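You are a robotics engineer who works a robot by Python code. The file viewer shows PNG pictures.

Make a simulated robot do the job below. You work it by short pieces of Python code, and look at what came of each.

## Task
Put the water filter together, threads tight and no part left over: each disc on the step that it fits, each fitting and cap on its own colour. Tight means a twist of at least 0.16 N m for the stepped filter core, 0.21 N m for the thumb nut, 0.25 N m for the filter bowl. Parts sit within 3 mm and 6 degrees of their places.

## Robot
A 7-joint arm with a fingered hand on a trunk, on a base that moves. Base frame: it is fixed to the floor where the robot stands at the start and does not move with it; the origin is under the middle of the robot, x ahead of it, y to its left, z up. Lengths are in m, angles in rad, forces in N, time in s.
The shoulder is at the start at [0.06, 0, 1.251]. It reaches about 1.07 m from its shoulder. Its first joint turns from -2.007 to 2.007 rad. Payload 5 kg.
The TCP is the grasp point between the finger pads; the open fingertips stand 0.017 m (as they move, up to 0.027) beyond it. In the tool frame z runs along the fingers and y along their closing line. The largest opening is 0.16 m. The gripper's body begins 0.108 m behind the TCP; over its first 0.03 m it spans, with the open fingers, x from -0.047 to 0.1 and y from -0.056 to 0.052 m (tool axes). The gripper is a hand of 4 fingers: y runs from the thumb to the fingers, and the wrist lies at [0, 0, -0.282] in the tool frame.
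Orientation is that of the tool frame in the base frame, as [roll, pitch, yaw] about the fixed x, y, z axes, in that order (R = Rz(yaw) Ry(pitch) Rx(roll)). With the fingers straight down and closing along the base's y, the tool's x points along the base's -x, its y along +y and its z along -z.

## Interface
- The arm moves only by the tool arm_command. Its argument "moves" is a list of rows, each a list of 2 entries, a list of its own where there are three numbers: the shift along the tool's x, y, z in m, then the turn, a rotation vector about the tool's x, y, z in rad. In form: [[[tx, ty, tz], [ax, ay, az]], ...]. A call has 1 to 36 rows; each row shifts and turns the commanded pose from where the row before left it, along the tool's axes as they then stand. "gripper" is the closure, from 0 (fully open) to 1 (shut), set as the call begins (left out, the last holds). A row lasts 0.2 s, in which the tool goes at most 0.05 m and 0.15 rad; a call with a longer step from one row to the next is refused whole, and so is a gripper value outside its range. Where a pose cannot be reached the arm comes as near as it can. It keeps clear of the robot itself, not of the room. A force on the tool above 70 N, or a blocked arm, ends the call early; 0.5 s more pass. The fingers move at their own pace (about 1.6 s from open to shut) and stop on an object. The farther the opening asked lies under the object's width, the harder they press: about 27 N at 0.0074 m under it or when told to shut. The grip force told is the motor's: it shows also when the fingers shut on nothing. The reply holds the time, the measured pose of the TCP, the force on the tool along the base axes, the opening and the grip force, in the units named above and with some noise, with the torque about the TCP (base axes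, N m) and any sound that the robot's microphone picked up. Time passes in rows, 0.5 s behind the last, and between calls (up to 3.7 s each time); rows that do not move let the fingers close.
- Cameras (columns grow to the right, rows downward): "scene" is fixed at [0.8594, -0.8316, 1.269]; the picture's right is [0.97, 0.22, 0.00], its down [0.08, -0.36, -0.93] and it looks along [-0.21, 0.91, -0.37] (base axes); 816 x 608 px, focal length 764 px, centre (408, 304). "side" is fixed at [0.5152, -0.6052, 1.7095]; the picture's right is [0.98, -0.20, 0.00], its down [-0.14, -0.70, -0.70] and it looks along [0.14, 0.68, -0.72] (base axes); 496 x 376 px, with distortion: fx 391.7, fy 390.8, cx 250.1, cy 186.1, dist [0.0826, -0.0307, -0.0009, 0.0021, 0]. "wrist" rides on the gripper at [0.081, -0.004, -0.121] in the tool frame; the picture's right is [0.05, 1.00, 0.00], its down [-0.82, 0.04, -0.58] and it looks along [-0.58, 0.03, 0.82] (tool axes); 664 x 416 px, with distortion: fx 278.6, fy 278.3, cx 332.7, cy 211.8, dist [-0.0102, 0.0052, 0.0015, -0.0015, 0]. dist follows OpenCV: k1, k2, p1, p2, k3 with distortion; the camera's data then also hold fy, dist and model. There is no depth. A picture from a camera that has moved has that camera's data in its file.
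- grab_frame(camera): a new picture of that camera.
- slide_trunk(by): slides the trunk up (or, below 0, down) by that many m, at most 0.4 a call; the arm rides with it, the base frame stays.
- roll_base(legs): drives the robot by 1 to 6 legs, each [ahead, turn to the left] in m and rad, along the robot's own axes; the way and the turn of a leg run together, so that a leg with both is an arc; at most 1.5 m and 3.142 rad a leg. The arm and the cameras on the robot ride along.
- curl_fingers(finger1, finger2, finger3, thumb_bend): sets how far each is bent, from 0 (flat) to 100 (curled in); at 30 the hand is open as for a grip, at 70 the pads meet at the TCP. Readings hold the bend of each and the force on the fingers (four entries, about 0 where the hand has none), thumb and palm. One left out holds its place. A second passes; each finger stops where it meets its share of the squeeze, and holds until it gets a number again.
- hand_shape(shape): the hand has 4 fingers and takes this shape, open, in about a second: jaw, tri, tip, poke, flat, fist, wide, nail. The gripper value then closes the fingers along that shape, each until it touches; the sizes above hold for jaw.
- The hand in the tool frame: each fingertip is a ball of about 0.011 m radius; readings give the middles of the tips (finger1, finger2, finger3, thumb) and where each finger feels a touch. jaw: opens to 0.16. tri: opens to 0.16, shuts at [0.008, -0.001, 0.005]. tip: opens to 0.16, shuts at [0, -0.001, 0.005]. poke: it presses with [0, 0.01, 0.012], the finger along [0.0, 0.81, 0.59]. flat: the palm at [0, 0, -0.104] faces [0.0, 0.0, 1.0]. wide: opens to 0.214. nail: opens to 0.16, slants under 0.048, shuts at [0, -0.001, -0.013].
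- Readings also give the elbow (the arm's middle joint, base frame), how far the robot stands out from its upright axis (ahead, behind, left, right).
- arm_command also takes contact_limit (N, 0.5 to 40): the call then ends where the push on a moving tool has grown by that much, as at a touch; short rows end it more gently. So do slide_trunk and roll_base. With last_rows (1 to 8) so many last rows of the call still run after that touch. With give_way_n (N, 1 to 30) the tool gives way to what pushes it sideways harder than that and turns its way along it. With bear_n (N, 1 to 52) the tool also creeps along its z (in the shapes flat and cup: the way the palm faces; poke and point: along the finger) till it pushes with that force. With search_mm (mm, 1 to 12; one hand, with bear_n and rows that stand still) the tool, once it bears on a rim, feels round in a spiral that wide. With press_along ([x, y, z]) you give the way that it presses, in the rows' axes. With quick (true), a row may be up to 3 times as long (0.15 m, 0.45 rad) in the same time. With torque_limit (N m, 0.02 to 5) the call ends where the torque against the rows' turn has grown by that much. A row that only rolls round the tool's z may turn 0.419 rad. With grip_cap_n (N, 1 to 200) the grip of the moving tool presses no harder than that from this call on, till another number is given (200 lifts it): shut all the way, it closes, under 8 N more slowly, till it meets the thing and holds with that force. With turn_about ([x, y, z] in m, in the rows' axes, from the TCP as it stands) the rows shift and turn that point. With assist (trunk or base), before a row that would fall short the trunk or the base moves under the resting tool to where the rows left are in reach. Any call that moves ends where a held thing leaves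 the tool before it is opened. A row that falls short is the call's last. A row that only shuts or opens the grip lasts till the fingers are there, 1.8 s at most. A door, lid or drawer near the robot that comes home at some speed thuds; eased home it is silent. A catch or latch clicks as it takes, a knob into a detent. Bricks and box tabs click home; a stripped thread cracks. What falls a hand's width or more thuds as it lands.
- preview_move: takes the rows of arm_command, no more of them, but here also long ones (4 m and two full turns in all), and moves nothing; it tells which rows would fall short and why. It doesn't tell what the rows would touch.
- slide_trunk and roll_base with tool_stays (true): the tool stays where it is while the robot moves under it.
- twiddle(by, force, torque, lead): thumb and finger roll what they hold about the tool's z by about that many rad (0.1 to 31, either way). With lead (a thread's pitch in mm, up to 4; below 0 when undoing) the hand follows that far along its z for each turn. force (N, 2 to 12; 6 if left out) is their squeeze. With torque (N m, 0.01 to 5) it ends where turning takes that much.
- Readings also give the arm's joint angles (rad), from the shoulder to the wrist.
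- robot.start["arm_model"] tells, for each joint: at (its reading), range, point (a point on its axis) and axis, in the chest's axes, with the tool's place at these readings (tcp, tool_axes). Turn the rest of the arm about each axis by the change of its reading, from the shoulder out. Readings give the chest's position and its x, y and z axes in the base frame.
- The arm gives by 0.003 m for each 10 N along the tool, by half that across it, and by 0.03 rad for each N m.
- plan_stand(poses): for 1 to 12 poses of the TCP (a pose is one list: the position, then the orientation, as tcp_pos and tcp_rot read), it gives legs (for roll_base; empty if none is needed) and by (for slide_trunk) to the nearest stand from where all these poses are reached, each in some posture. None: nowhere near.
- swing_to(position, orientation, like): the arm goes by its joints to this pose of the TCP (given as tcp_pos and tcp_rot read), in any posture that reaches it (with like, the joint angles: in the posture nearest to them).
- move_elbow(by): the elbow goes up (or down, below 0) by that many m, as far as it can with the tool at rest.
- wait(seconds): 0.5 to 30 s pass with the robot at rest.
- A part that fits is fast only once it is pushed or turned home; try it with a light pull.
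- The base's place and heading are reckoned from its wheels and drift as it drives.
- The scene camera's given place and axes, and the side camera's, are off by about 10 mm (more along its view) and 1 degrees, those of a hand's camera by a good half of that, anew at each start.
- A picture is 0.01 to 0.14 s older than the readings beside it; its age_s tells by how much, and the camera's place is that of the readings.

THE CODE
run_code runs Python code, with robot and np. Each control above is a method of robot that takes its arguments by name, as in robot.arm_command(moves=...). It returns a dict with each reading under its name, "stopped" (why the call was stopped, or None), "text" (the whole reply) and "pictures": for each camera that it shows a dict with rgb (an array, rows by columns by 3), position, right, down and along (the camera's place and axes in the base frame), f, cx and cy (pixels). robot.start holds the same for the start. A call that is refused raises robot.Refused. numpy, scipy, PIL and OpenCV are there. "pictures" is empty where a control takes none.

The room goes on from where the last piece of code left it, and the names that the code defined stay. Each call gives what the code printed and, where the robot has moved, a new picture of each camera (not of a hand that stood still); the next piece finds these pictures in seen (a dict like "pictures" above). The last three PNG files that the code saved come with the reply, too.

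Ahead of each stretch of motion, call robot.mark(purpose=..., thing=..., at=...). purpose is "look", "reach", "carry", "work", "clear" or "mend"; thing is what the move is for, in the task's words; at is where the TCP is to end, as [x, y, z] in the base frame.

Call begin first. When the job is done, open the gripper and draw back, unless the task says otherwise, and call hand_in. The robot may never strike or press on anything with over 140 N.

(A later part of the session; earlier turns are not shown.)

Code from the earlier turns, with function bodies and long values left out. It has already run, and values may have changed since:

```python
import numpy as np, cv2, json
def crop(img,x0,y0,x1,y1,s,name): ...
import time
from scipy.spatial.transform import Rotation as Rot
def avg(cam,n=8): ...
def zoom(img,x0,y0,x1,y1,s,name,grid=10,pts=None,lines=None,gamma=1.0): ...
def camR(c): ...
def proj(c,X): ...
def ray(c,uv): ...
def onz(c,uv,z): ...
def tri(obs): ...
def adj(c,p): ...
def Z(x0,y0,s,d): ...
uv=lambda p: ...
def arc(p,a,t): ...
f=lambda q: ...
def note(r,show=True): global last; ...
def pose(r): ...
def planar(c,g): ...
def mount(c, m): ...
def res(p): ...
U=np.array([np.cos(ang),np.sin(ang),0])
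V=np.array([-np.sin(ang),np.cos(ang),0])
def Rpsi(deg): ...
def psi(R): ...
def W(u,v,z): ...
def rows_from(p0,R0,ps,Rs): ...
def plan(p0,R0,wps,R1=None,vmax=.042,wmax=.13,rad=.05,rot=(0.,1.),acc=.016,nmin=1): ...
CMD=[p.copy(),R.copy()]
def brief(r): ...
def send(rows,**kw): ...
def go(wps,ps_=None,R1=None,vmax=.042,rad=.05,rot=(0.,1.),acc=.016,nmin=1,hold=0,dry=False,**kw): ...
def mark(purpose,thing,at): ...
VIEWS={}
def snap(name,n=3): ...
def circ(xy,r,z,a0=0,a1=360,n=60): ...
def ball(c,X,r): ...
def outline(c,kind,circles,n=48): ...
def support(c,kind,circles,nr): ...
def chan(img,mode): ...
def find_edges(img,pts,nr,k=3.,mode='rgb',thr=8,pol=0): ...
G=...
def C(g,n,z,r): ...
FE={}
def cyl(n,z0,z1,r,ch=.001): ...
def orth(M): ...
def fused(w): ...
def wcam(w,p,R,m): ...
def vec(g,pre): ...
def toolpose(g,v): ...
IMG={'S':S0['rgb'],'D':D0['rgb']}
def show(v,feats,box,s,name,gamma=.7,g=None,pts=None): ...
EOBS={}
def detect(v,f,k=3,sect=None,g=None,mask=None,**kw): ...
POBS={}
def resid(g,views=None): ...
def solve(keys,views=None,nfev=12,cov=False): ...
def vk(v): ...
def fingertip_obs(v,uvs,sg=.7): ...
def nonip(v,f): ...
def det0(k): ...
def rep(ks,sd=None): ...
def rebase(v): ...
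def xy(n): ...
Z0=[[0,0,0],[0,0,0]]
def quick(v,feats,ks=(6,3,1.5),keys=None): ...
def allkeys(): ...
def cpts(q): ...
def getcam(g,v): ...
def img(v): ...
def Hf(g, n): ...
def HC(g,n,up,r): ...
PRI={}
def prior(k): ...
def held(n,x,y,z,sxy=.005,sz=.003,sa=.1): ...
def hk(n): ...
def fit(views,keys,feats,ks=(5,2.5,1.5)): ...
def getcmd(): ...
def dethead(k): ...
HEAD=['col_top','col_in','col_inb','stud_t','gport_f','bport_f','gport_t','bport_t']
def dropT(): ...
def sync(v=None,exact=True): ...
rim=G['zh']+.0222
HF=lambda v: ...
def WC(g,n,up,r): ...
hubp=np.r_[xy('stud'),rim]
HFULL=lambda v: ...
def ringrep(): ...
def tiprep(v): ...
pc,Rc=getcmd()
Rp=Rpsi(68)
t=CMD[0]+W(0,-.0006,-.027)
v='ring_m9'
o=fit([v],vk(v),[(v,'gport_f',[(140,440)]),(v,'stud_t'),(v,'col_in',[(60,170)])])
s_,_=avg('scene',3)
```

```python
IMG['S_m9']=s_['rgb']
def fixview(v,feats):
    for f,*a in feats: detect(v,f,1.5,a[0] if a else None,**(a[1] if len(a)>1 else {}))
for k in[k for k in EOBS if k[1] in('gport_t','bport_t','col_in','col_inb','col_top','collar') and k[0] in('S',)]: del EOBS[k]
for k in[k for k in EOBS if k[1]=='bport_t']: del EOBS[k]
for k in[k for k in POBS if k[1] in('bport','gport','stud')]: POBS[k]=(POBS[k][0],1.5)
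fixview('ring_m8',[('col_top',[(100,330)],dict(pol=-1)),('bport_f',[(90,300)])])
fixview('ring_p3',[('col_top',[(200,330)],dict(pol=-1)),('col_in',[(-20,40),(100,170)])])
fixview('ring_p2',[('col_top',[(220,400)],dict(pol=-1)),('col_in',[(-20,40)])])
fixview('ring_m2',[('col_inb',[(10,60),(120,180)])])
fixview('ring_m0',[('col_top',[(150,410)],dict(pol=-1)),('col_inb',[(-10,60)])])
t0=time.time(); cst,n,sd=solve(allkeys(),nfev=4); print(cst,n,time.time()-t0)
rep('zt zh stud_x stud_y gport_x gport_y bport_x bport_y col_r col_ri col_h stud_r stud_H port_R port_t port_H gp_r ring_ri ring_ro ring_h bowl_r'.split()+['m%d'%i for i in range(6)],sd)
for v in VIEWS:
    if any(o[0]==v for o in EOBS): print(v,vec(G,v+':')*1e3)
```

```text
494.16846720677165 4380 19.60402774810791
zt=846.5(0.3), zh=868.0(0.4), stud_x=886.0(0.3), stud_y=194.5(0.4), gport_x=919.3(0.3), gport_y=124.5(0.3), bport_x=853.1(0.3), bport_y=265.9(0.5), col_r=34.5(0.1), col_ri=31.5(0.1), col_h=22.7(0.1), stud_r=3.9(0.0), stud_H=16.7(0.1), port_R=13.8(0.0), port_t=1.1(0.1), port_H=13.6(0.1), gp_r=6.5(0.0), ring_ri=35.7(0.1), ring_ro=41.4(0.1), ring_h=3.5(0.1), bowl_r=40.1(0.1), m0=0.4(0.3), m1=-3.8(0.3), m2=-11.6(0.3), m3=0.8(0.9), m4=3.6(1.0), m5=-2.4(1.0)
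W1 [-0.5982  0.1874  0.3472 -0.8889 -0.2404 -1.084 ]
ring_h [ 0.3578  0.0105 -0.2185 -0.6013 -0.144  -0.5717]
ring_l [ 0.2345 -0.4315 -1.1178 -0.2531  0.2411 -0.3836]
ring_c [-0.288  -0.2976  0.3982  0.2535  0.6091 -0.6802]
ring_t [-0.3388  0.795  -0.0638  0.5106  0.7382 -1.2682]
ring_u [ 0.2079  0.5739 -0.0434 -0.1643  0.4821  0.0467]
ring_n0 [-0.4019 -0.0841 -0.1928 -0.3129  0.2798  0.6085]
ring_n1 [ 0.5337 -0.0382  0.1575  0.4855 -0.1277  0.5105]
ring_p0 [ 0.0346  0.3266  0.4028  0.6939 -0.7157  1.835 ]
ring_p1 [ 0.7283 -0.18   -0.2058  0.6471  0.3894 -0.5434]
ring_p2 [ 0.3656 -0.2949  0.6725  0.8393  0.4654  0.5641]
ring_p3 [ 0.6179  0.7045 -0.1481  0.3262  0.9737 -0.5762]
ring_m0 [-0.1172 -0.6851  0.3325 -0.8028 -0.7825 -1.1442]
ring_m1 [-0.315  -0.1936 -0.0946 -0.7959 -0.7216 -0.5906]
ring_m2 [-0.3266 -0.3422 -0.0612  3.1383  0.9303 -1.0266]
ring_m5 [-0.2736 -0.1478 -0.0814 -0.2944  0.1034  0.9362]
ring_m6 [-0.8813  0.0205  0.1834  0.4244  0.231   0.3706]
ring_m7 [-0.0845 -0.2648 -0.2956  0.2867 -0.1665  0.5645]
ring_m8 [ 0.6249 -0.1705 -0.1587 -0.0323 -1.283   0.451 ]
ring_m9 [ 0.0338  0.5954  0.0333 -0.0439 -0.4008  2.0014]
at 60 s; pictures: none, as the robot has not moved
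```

```python
rim=G['zh']+G['col_h']; hubp=np.r_[xy('stud'),rim]; print(hubp)
v='ring_m8'
G['wr_a'],G['wr_b']=(V*.15-U*.05)[:2]; G['wr_z']=rim-.008; G['wr_x'],G['wr_y']=xy('stud')
o=fit([v],hk('wr'),[(v,'wr_o',[(150,305),(45,70),(-12,8)])],ks=(4,2,1.5)); rep(hk('wr'),o[2])
show(v,['wr_o','wr_top','col_top'],(250,110,410,245),8,'a.png',gamma=.5); ringrep(); print()
v='ring_m9'
G['wr_a'],G['wr_b']=(V*.1-U*.28)[:2]; G['wr_z']=rim-.007; G['wr_x'],G['wr_y']=xy('stud')
o=fit([v,'S_m9'],hk('wr'),[(v,'wr_o',[(190,330),(25,50),(130,150)]),(v,'wr_i',[(225,320)],dict(pol=-1))],ks=(4,2,1.5)); rep(hk('wr'),o[2])
show(v,['wr_o','wr_i','col_top'],(250,120,410,255),8,'b.png',gamma=.5);show('S_m9',['wr_o','wr_i','col_top'],(540,260,640,340),10,'c.png'); ringrep()
```

```text
[0.886  0.1945 0.8907]
wr_x=885.9(0.1), wr_y=195.5(0.3), wr_z=881.4(0.5), wr_a=-153.6(11.7), wr_b=104.2(9.1)
normal [[0.1579 0.0954 0.9828]] centre [[ 0.3059  0.9176 -9.3347]]
az -24 r 35.4 z -13.0 | az -6 r 35.6 z -14.5 | az 12 r 35.7 z -15.5 | az 30 r 35.8 z -15.9 | az 48 r 36.1 z -15.7 | az 66 r 36.3 z -14.8 | az 83 r 36.4 z -13.4 | az 101 r 36.5 z -11.6 | az 118 r 36.4 z -9.5 | az 136 r 36.1 z -7.5 | az 153 r 35.7 z -5.6 | az 171 r 35.2 z -4.1 | az -170 r 34.7 z -3.1 | az -152 r 34.4 z -2.7 | az -133 r 34.3 z -3.0 | az -114 r 34.4 z -3.9 | az -96 r 34.6 z -5.3 | az -78 r 34.8 z -7.1 | az -60 r 35.1 z -9.1 | az -42 r 35.3 z -11.2 | 
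wr_x=886.1(0.1), wr_y=195.5(0.3), wr_z=882.5(0.5), wr_a=-278.8(7.5), wr_b=-6.7(5.3)
normal [[0.109  0.2528 0.9614]] centre [[ 0.4666  0.9106 -8.2449]]
az -23 r 35.8 z -8.0 | az -6 r 36.0 z -11.1 | az 12 r 35.9 z -13.8 | az 29 r 35.7 z -16.1 | az 47 r 35.5 z -17.5 | az 65 r 35.4 z -18.1 | az 83 r 35.4 z -17.7 | az 101 r 35.6 z -16.3 | az 119 r 35.8 z -14.2 | az 136 r 35.9 z -11.5 | az 154 r 35.7 z -8.5 | az 171 r 35.3 z -5.4 | az -171 r 34.7 z -2.7 | az -153 r 34.0 z -0.4 | az -134 r 33.5 z 1.0 | az -115 r 33.3 z 1.6 | az -95 r 33.5 z 1.2 | az -77 r 34.0 z -0.1 | az -58 r 34.7 z -2.3 | az -40 r 35.3 z -5.0 |
at 60 s; pictures: a.png, b.png, c.png
```

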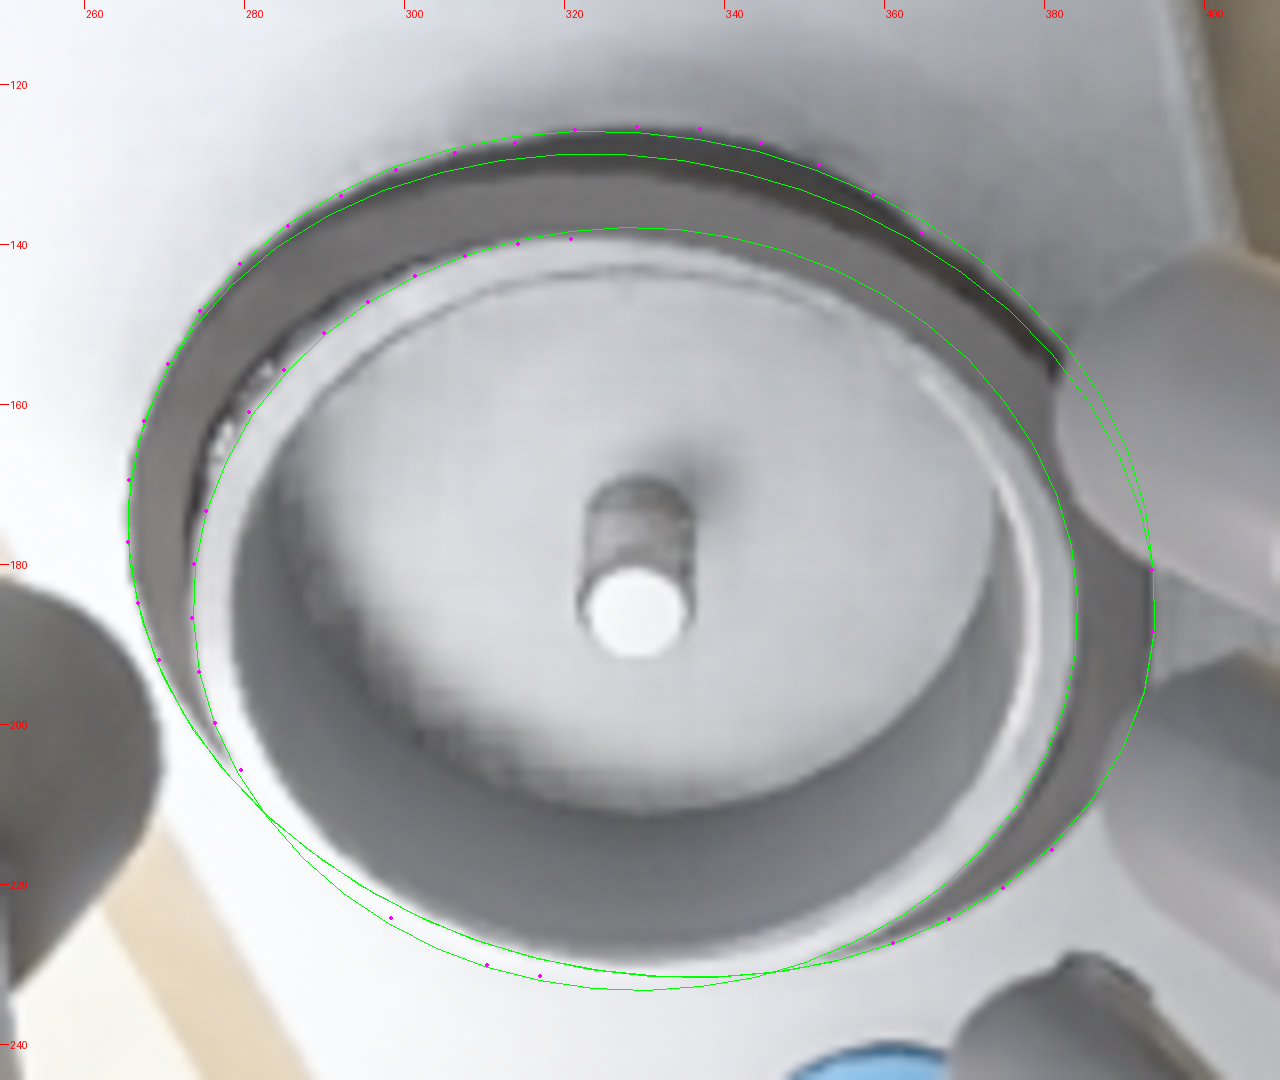

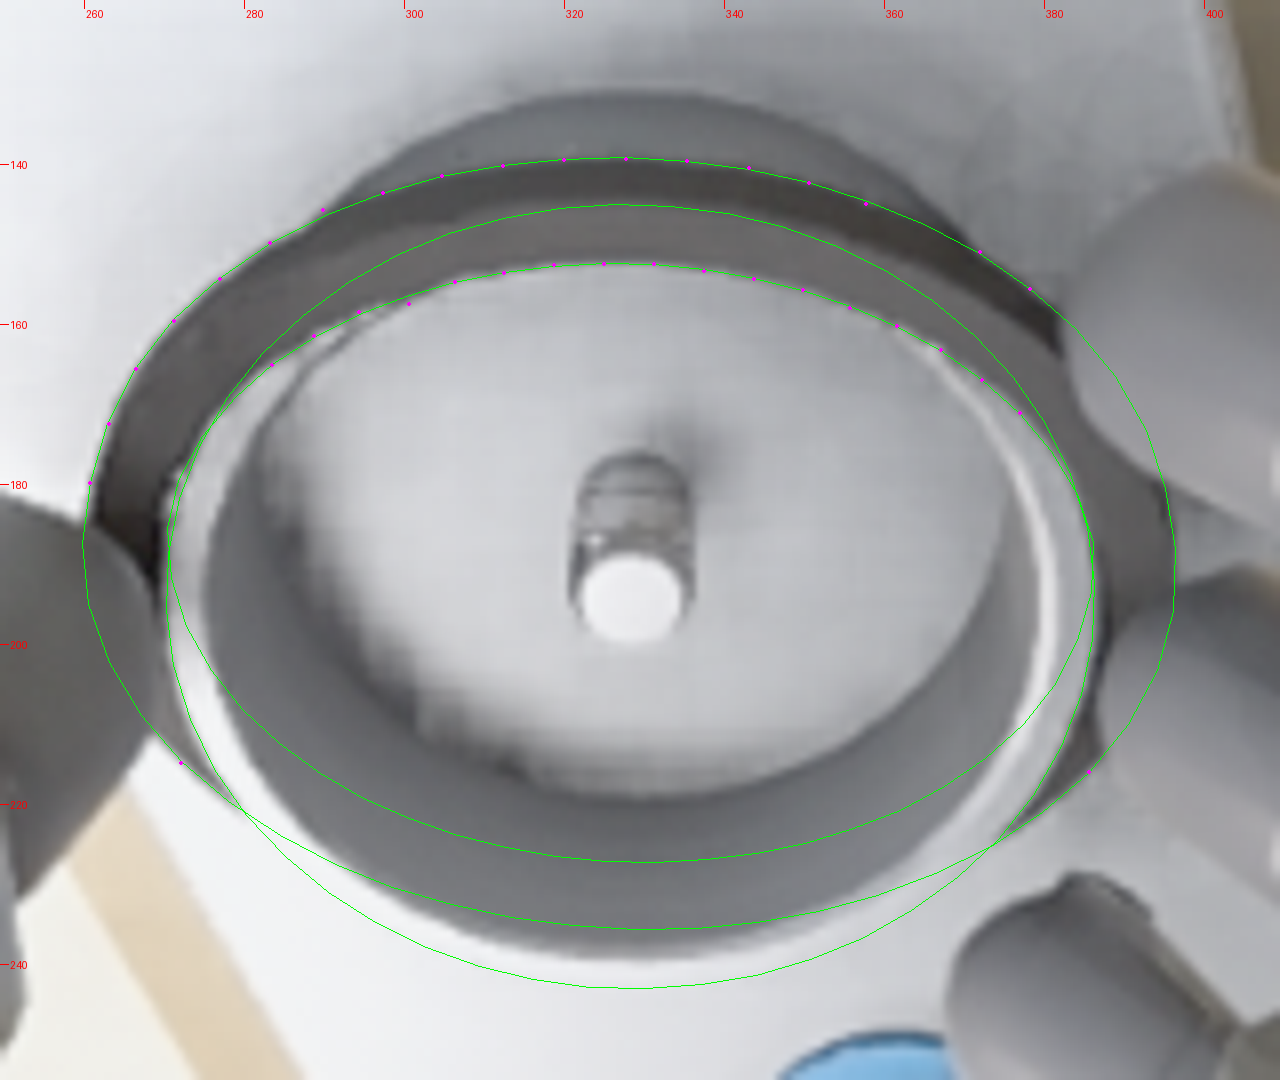

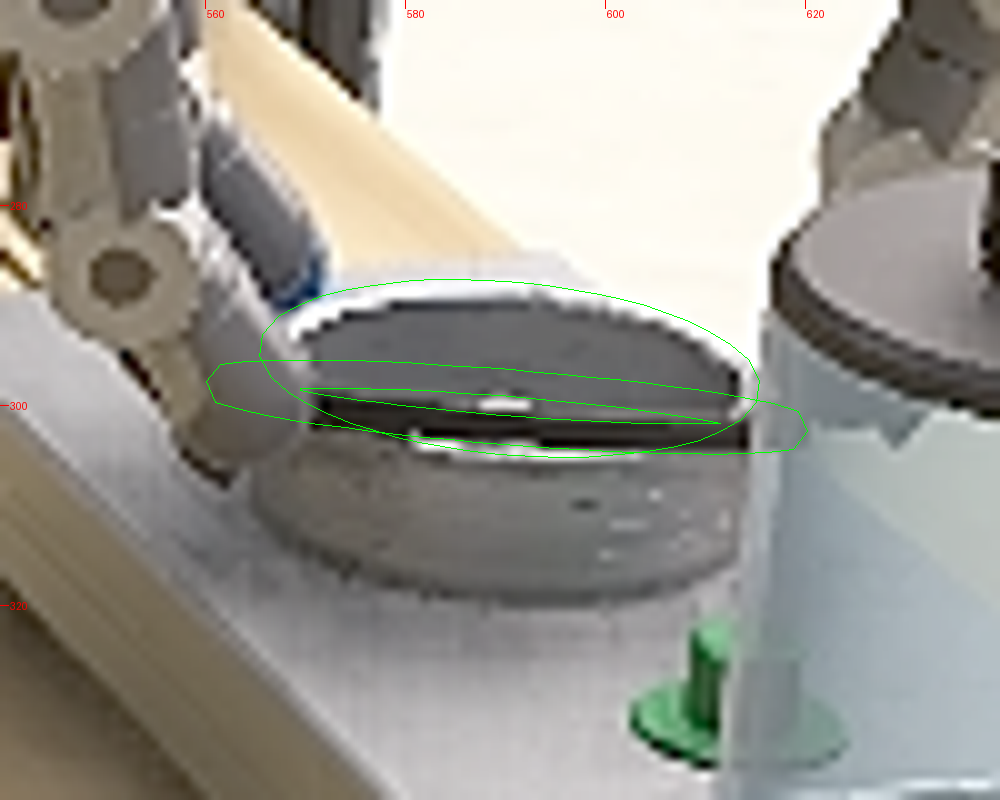

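```python
pc,Rc=getcmd(); CMD[0]=toolpose(G,'ring_m9')[0]; CMD[1]=Rc
azh=np.radians(-115); eh=W(np.cos(azh),np.sin(azh),0)
Rp=Rpsi(65)
mark('mend','sealing ring',hubp+eh*.026+[0,0,.02])
up=CMD[0]+Rc[:,1]*.0012+[0,0,.005]
r=go([up,np.r_[up[:2],rim+.029],hubp+eh*.0255+[0,0,.029]],R1=Rp,acc=.007,rad=.008)
r=note(robot.curl_fingers(finger2=68,finger3=68,thumb_bend=68),False); brief(r)
r=go([hubp+eh*.0255+[0,0,.025]],hold=1)
v='ring_m10'; w=snap(v)
o=fit([v],vk(v),[(v,'gport_f',[(140,440)]),(v,'gport_t',[(170,400)])]); rep(vk(v),o[2]); tiprep(v)
show(v,HEAD,(160,40,480,300),4,'b.png')
s_,_=avg('scene',3); zoom(s_['rgb'],520,220,680,360,7,'c.png',grid=20,gamma=.7)
```

```text
t 61.4 stop: stopped in row 3: the held thing left the tool; the commanded pose is now the measured one | tcp [0.8854 0.1934 0.9106] uv [ 0.8852 -0.1945] psi 67.1 tilt [0.0025 0.0021] | d_cmd mm [-0.4912 24.3852 -9.0981]
   F [-0.4, -0.3, 0.6] M [0.0, -0.01, 0.03] open 0.0728 grip 0.0 ff [0.0, 0.0, 0.0, 0.0, 0.0, 0.0] j7 -2.882
   tips [[0.0296, 0.0355, 0.0065], [0.0002, 0.0444, 0.0057], [-0.0299, 0.036, 0.0064], [0.0001, -0.0456, 0.0035]] {"joints allow a turn about the tool's z of": [6.283, -0.349], 'stopped in row 3': 'the held thing left the tool; the commanded pose is now the measured one'}
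t 62.6 stop: None | tcp [0.8833 0.1921 0.911 ] uv [ 0.8827 -0.1948] psi 67.1 tilt [-0.0027  0.0029] | d_cmd mm [-2.1 -1.3  0.4]
   F [-4.0, -0.9, 1.3] M [0.0, 0.1, 0.03] open 0.0459 grip 2.0 ff [0.1, 4.1, 0.0, 0.1, 0.0, 0.0] j7 -2.883
   tips [[0.0296, 0.0355, 0.0065], [0.0003, 0.0323, 0.0088], [-0.0301, 0.0164, 0.0064], [-0.0001, -0.0162, 0.0035]] {'mean force': [-1.06, 0.19, -0.02], 'touch': [None, [-0.0013, 0.0315, 0.0208], None, None]}
t 63.4 stop: None | tcp [0.8851 0.1688 0.9153] uv [ 0.8746 -0.2167] psi 67.3 tilt [0.0045 0.0032] | d_cmd mm [-0.7912 -0.2148 -0.3981]
   F [-0.3, -0.3, -0.1] M [0.0, 0.01, -0.03] open 0.0465 grip 0.0 ff [0.0, 0.0, 0.0, 0.0, 0.0, 0.0] j7 -2.875
   tips [[0.0296, 0.0355, 0.0065], [-0.0001, 0.0242, 0.0074], [-0.0295, 0.0149, 0.0059], [-0.0001, -0.0163, 0.0036]] {"joints allow a turn about the tool's z of": [6.283, -0.349]}
ring_m10:0=-0.0(0.1), ring_m10:1=-0.4(0.1), ring_m10:2=0.0(0.5), ring_m10:3=-0.1(1.5), ring_m10:4=0.4(1.5), ring_m10:5=-0.1(1.5)
f1 [-56.7336 -36.6849  17.513 ] r 67.6 az -147
f2 [-34.8162 -13.6714  16.7408] r 37.4 az -159
f3 [-14.869    9.8357  18.3612] r 17.8 az 147
th [  2.5116 -29.3519  20.6715] r 29.5 az -85
at 63 s; pictures: scene, wrist, side, b.png, c.png
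```

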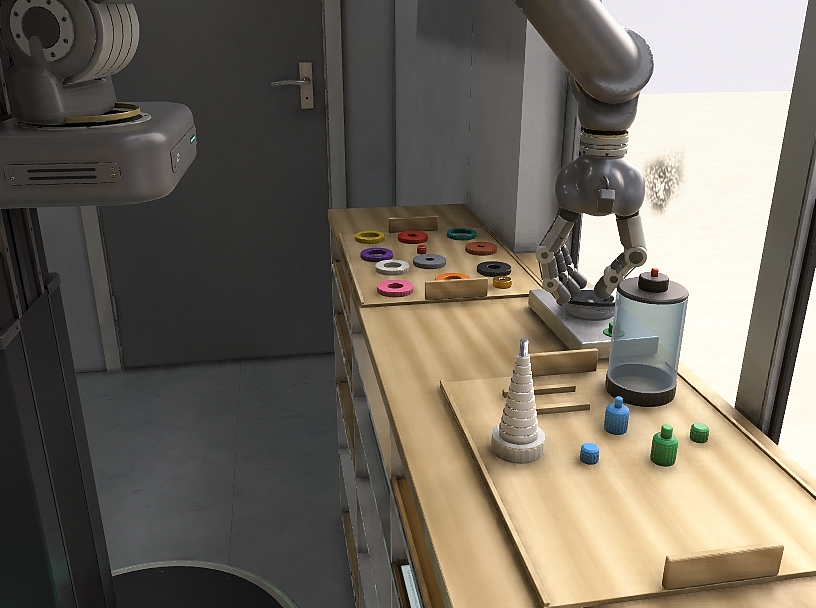

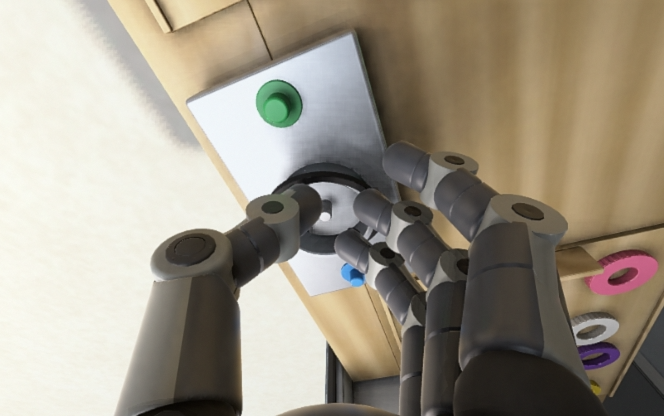

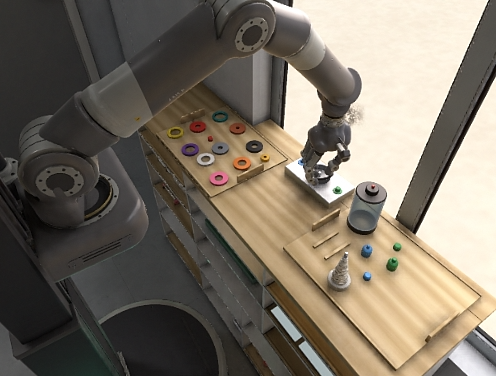

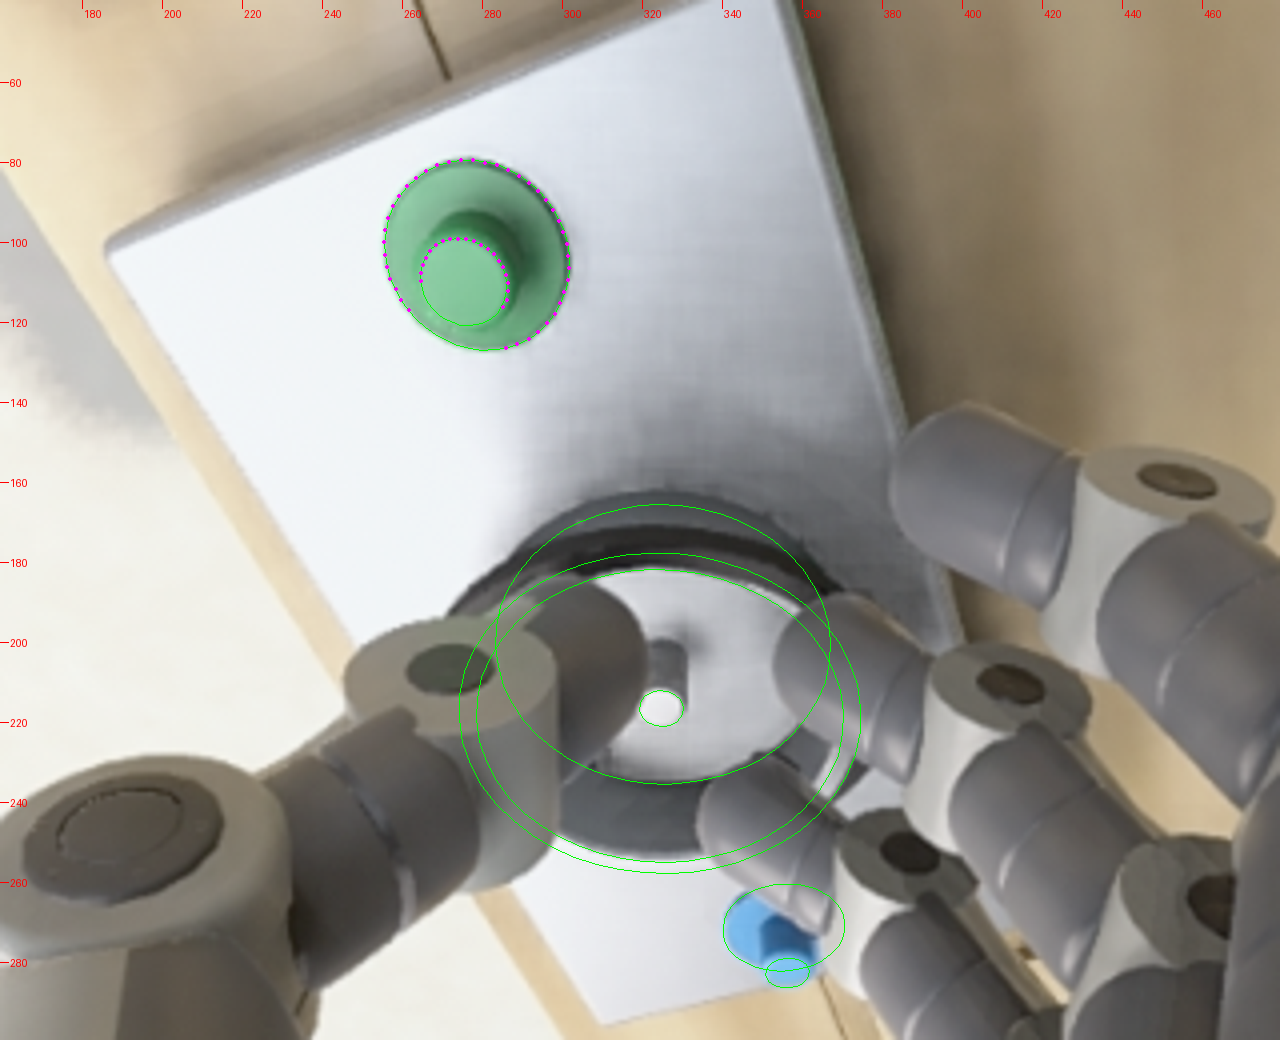

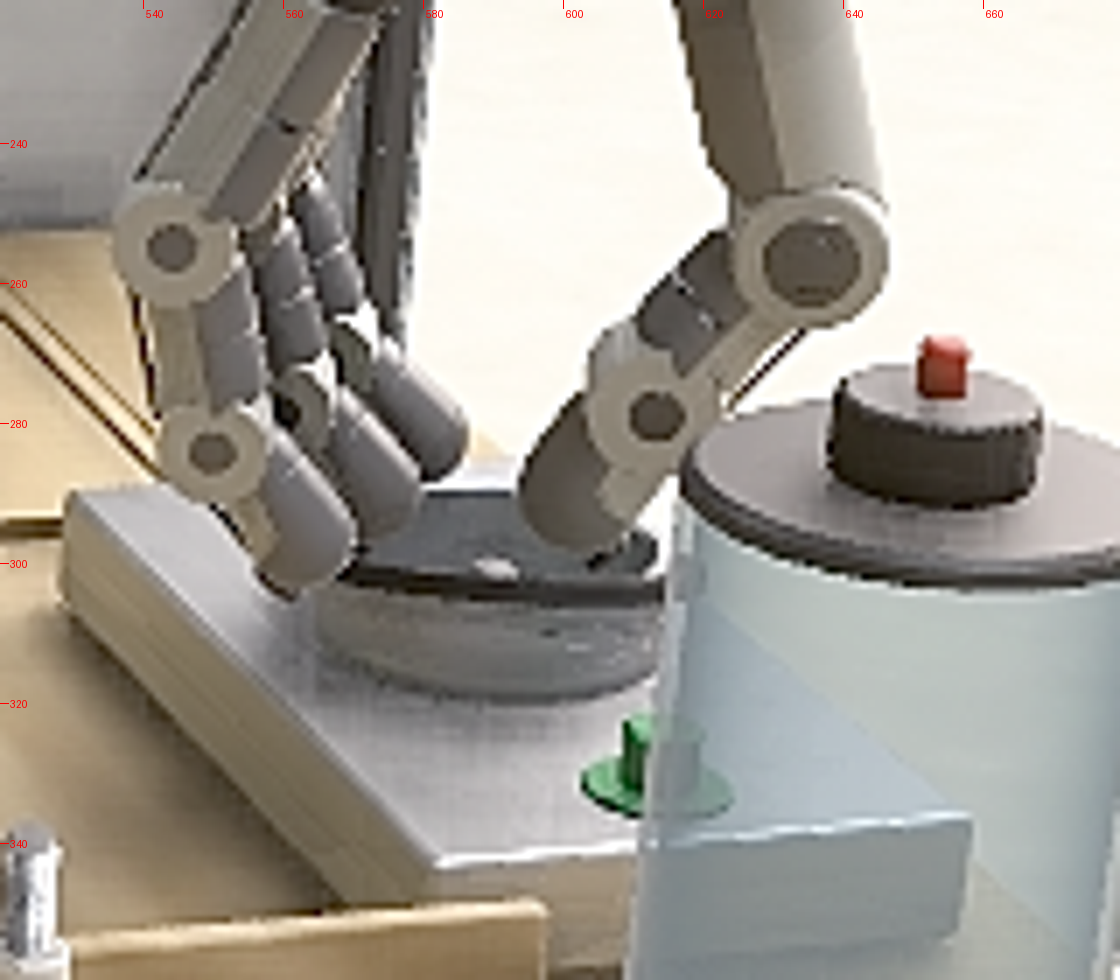

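```python
r=note(robot.curl_fingers(finger2=68),False); brief(r)
v='ring_m11'; w=snap(v); s_,_=avg('scene',4); IMG['S_m11']=s_['rgb']
o=fit([v],vk(v),[(v,'gport_f',[(140,440)]),(v,'gport_t',[(170,400)])]); rep(vk(v),o[2]); tiprep(v)
G['wr_a'],G['wr_b']=(V*.12-U*.22)[:2]; G['wr_z']=rim-.008; G['wr_x'],G['wr_y']=xy('stud')+.0004
PRI['wr_z']=(rim-.008,.001);PRI['wr_x']=(G['wr_x'],.0007);PRI['wr_y']=(G['wr_y'],.0007)
o=fit([v,'S_m11'],hk('wr'),[(v,'wr_o',[(215,325)]),(v,'wr_i',[(260,290)],dict(pol=-1)),('S_m11','wr_o',[(85,130)])],ks=(3,2,1.5)); rep(hk('wr'),o[2])
show(v,['wr_o','wr_i','col_top'],(250,140,410,275),8,'b.png',gamma=.5);show('S_m11',['wr_o','wr_i','col_top'],(540,260,640,340),10,'c.png'); ringrep()
```

```text
t 64.2 stop: None | tcp [0.8852 0.1692 0.9151] uv [ 0.8749 -0.2164] psi 67.1 tilt [0.0005 0.002 ] | d_cmd mm [-0.6912  0.1852 -0.5981]
   F [0.7, 0.2, -0.2] M [0.01, 0.0, 0.0] open 0.0465 grip 0.1 ff [0.0, 0.0, 0.1, 0.1, 0.1, 0.0] j7 -2.873
   tips [[0.0296, 0.0355, 0.0065], [0.0, 0.014, 0.0061], [-0.0295, 0.0149, 0.0059], [-0.0001, -0.0163, 0.0036]] {'mean force': [0.33, 0.17, -0.39]}
ring_m11:0=0.0(0.1), ring_m11:1=-0.4(0.1), ring_m11:2=-0.1(0.5), ring_m11:3=-0.1(1.5), ring_m11:4=0.4(1.5), ring_m11:5=-0.1(1.5)
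f1 [-56.5123 -36.3316  17.5622] r 67.2 az -147
f2 [-25.1941 -17.4239  18.0474] r 30.6 az -145
f3 [-14.5507  10.1036  18.29  ] r 17.7 az 145
th [  2.7535 -29.1175  20.6048] r 29.2 az -85
wr_x=886.2(0.2), wr_y=195.3(0.2), wr_z=882.3(0.6), wr_a=-228.0(15.4), wr_b=-12.3(7.7)
normal [[0.0834 0.2104 0.974 ]] centre [[ 0.4494  0.6441 -8.4442]]
az -23 r 35.9 z -8.0 | az -6 r 36.0 z -10.5 | az 11 r 36.0 z -12.8 | az 29 r 35.9 z -14.7 | az 47 r 35.7 z -16.0 | az 65 r 35.6 z -16.5 | az 83 r 35.6 z -16.3 | az 101 r 35.6 z -15.2 | az 119 r 35.7 z -13.5 | az 137 r 35.7 z -11.4 | az 154 r 35.6 z -8.9 | az 172 r 35.3 z -6.4 | az -170 r 34.9 z -4.0 | az -152 r 34.5 z -2.2 | az -133 r 34.1 z -0.9 | az -115 r 34.0 z -0.4 | az -96 r 34.2 z -0.6 | az -77 r 34.5 z -1.7 | az -59 r 35.0 z -3.3 | az -41 r 35.5 z -5.5 |
at 64 s; pictures: scene, wrist, side, b.png, c.png
```

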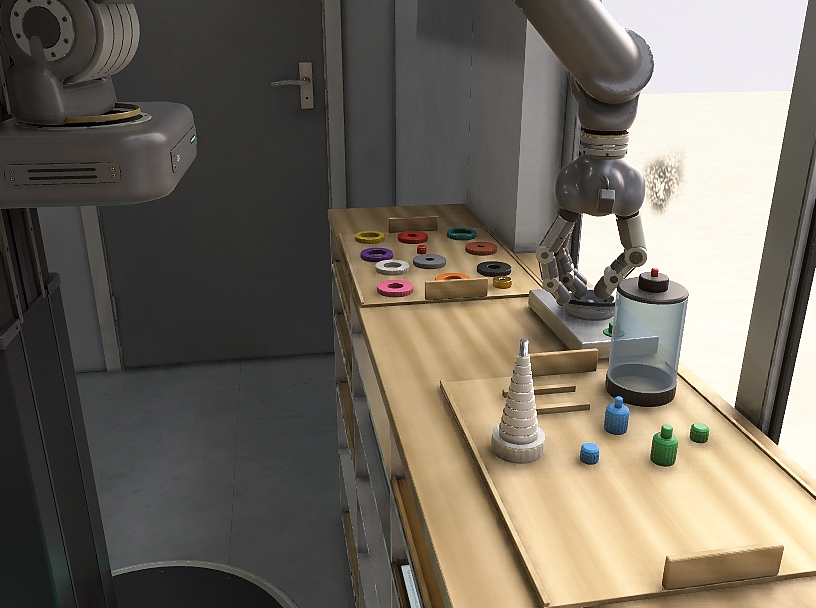

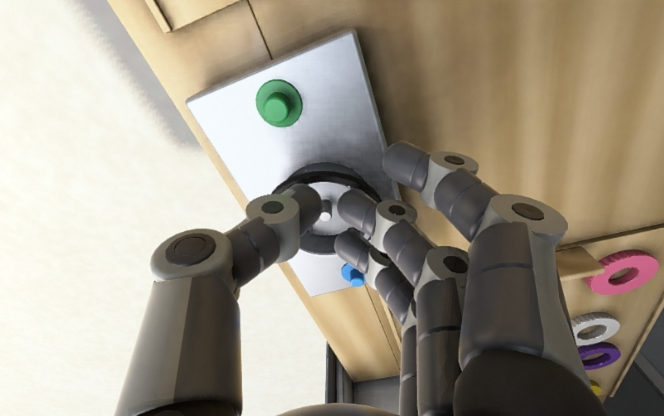

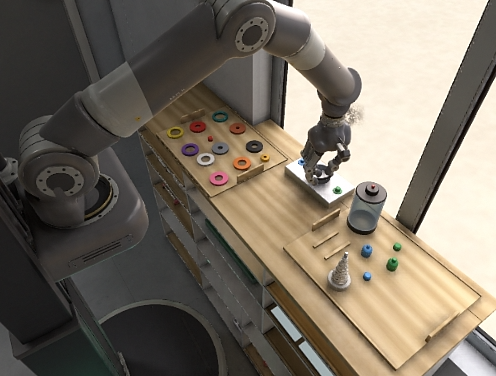

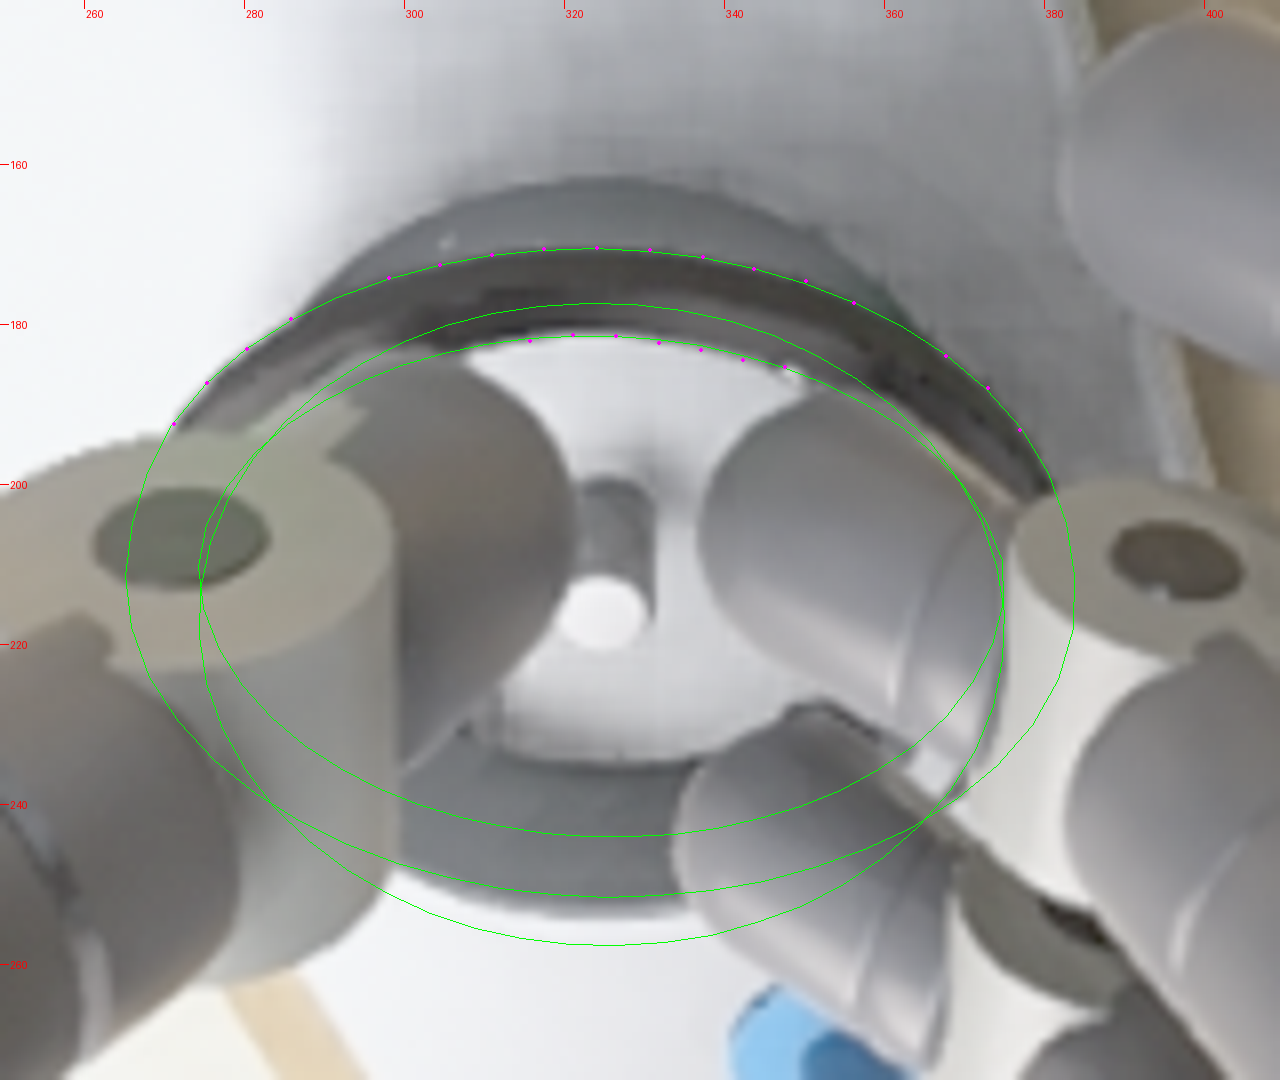

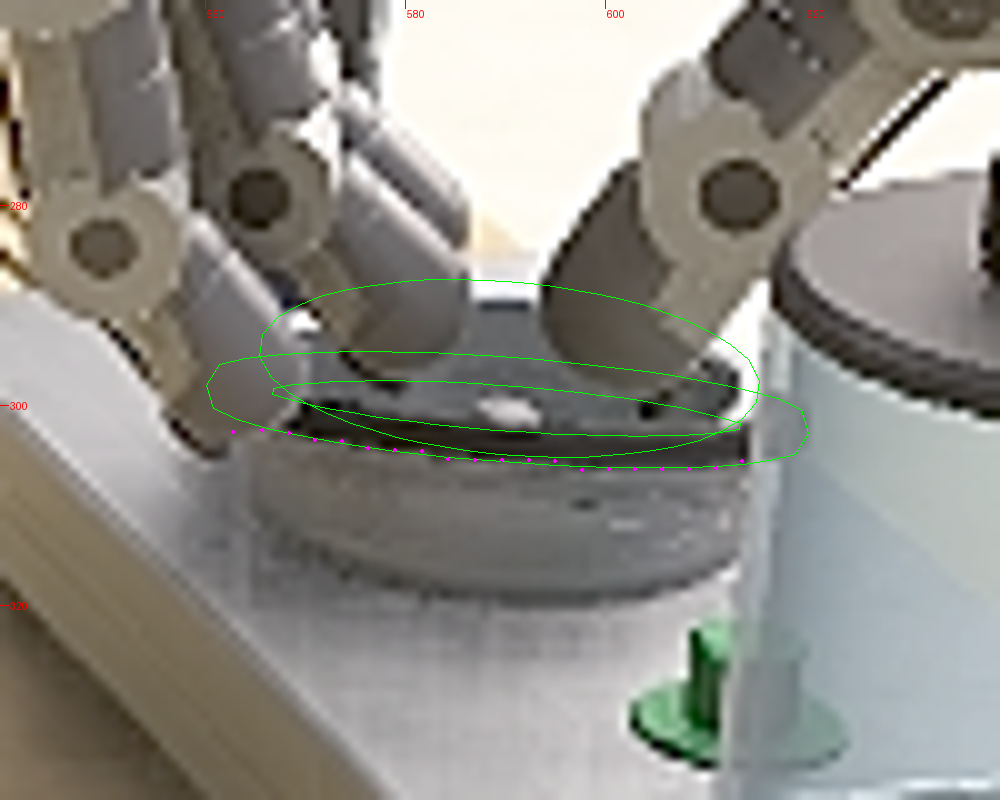

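```python
CMD[0]=toolpose(G,'ring_m11')[0]
r=go([CMD[0]+eh*.0005+CMD[1][:,1]*-.0008-[0,0,.0055]],R1=CMD[1]@Rot.from_rotvec([-.035,0,0]).as_matrix(),acc=.004,contact_limit=2)
v='ring_m12'; w=snap(v)
if not r['stopped'] or 'force' in r['stopped']:
    r=send([Z0]*3+[[[.001,0,0],[0,0,0]]]*6+[Z0],bear_n=2.5)
v='ring_m13'; w=snap(v); s_,_=avg('scene',4); IMG['S_m13']=s_['rgb']
o=fit([v],vk(v),[(v,'gport_f',[(140,440)]),(v,'gport_t',[(170,400)])]); rep(vk(v),o[2]); tiprep(v)
zoom(VIEWS['ring_m12']['rgb'],250,140,410,275,6,'a.png',gamma=.5);zoom(w['rgb'],250,140,410,275,6,'b.png',gamma=.5);zoom(s_['rgb'],540,260,640,340,10,'c.png',gamma=.7)
```

```text
t 65.1 stop: None | tcp [0.8877 0.1678 0.9102] uv [ 0.8766 -0.2187] psi 67.1 tilt [-0.0327  0.003 ] | d_cmd mm [ 2.5045 -0.3147  0.826 ]
   F [-0.4, 0.0, 0.5] M [-0.02, 0.01, -0.01] open 0.0465 grip 0.0 ff [0.0, 0.1, 0.1, 0.0, 0.1, 0.0] j7 -2.913
   tips [[0.0296, 0.0355, 0.0065], [0.0, 0.014, 0.0061], [-0.0295, 0.0149, 0.0059], [-0.0001, -0.0163, 0.0036]] {"joints allow a turn about the tool's z of": [6.283, -0.175]}
t 67.6 stop: None | tcp [0.8862 0.1628 0.91  ] uv [ 0.8731 -0.2226] psi 67.1 tilt [-0.0308  0.0051] | d_cmd mm [0.8197 0.6825 0.638 ]
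   F [0.2, 0.0, 1.0] M [0.0, -0.02, -0.01] open 0.0465 grip 0.5 ff [0.1, 0.0, 0.0, 0.0, 1.2, 0.0] j7 -2.916
   tips [[0.0296, 0.0355, 0.0065], [0.0, 0.014, 0.0061], [-0.0295, 0.0149, 0.0059], [-0.0001, -0.0163, 0.0036]] {'touch': [None, None, None, [-0.0051, -0.0199, 0.0195]], "joints allow a turn about the tool's z of": [6.283, -0.175]}
ring_m13:0=-0.1(0.1), ring_m13:1=-0.6(0.2), ring_m13:2=-0.2(0.4), ring_m13:3=0.0(1.5), ring_m13:4=0.3(1.5), ring_m13:5=-0.1(1.5)
f1 [-58.5941 -42.6926  13.1485] r 72.5 az -144
f2 [-27.2554 -23.813   13.025 ] r 36.2 az -139
f3 [-16.5809   3.7009  13.4012] r 17.0 az 167
th [  0.7427 -35.5623  14.5774] r 35.6 az -89
at 68 s; pictures: scene, wrist, side, a.png, b.png, c.png
```

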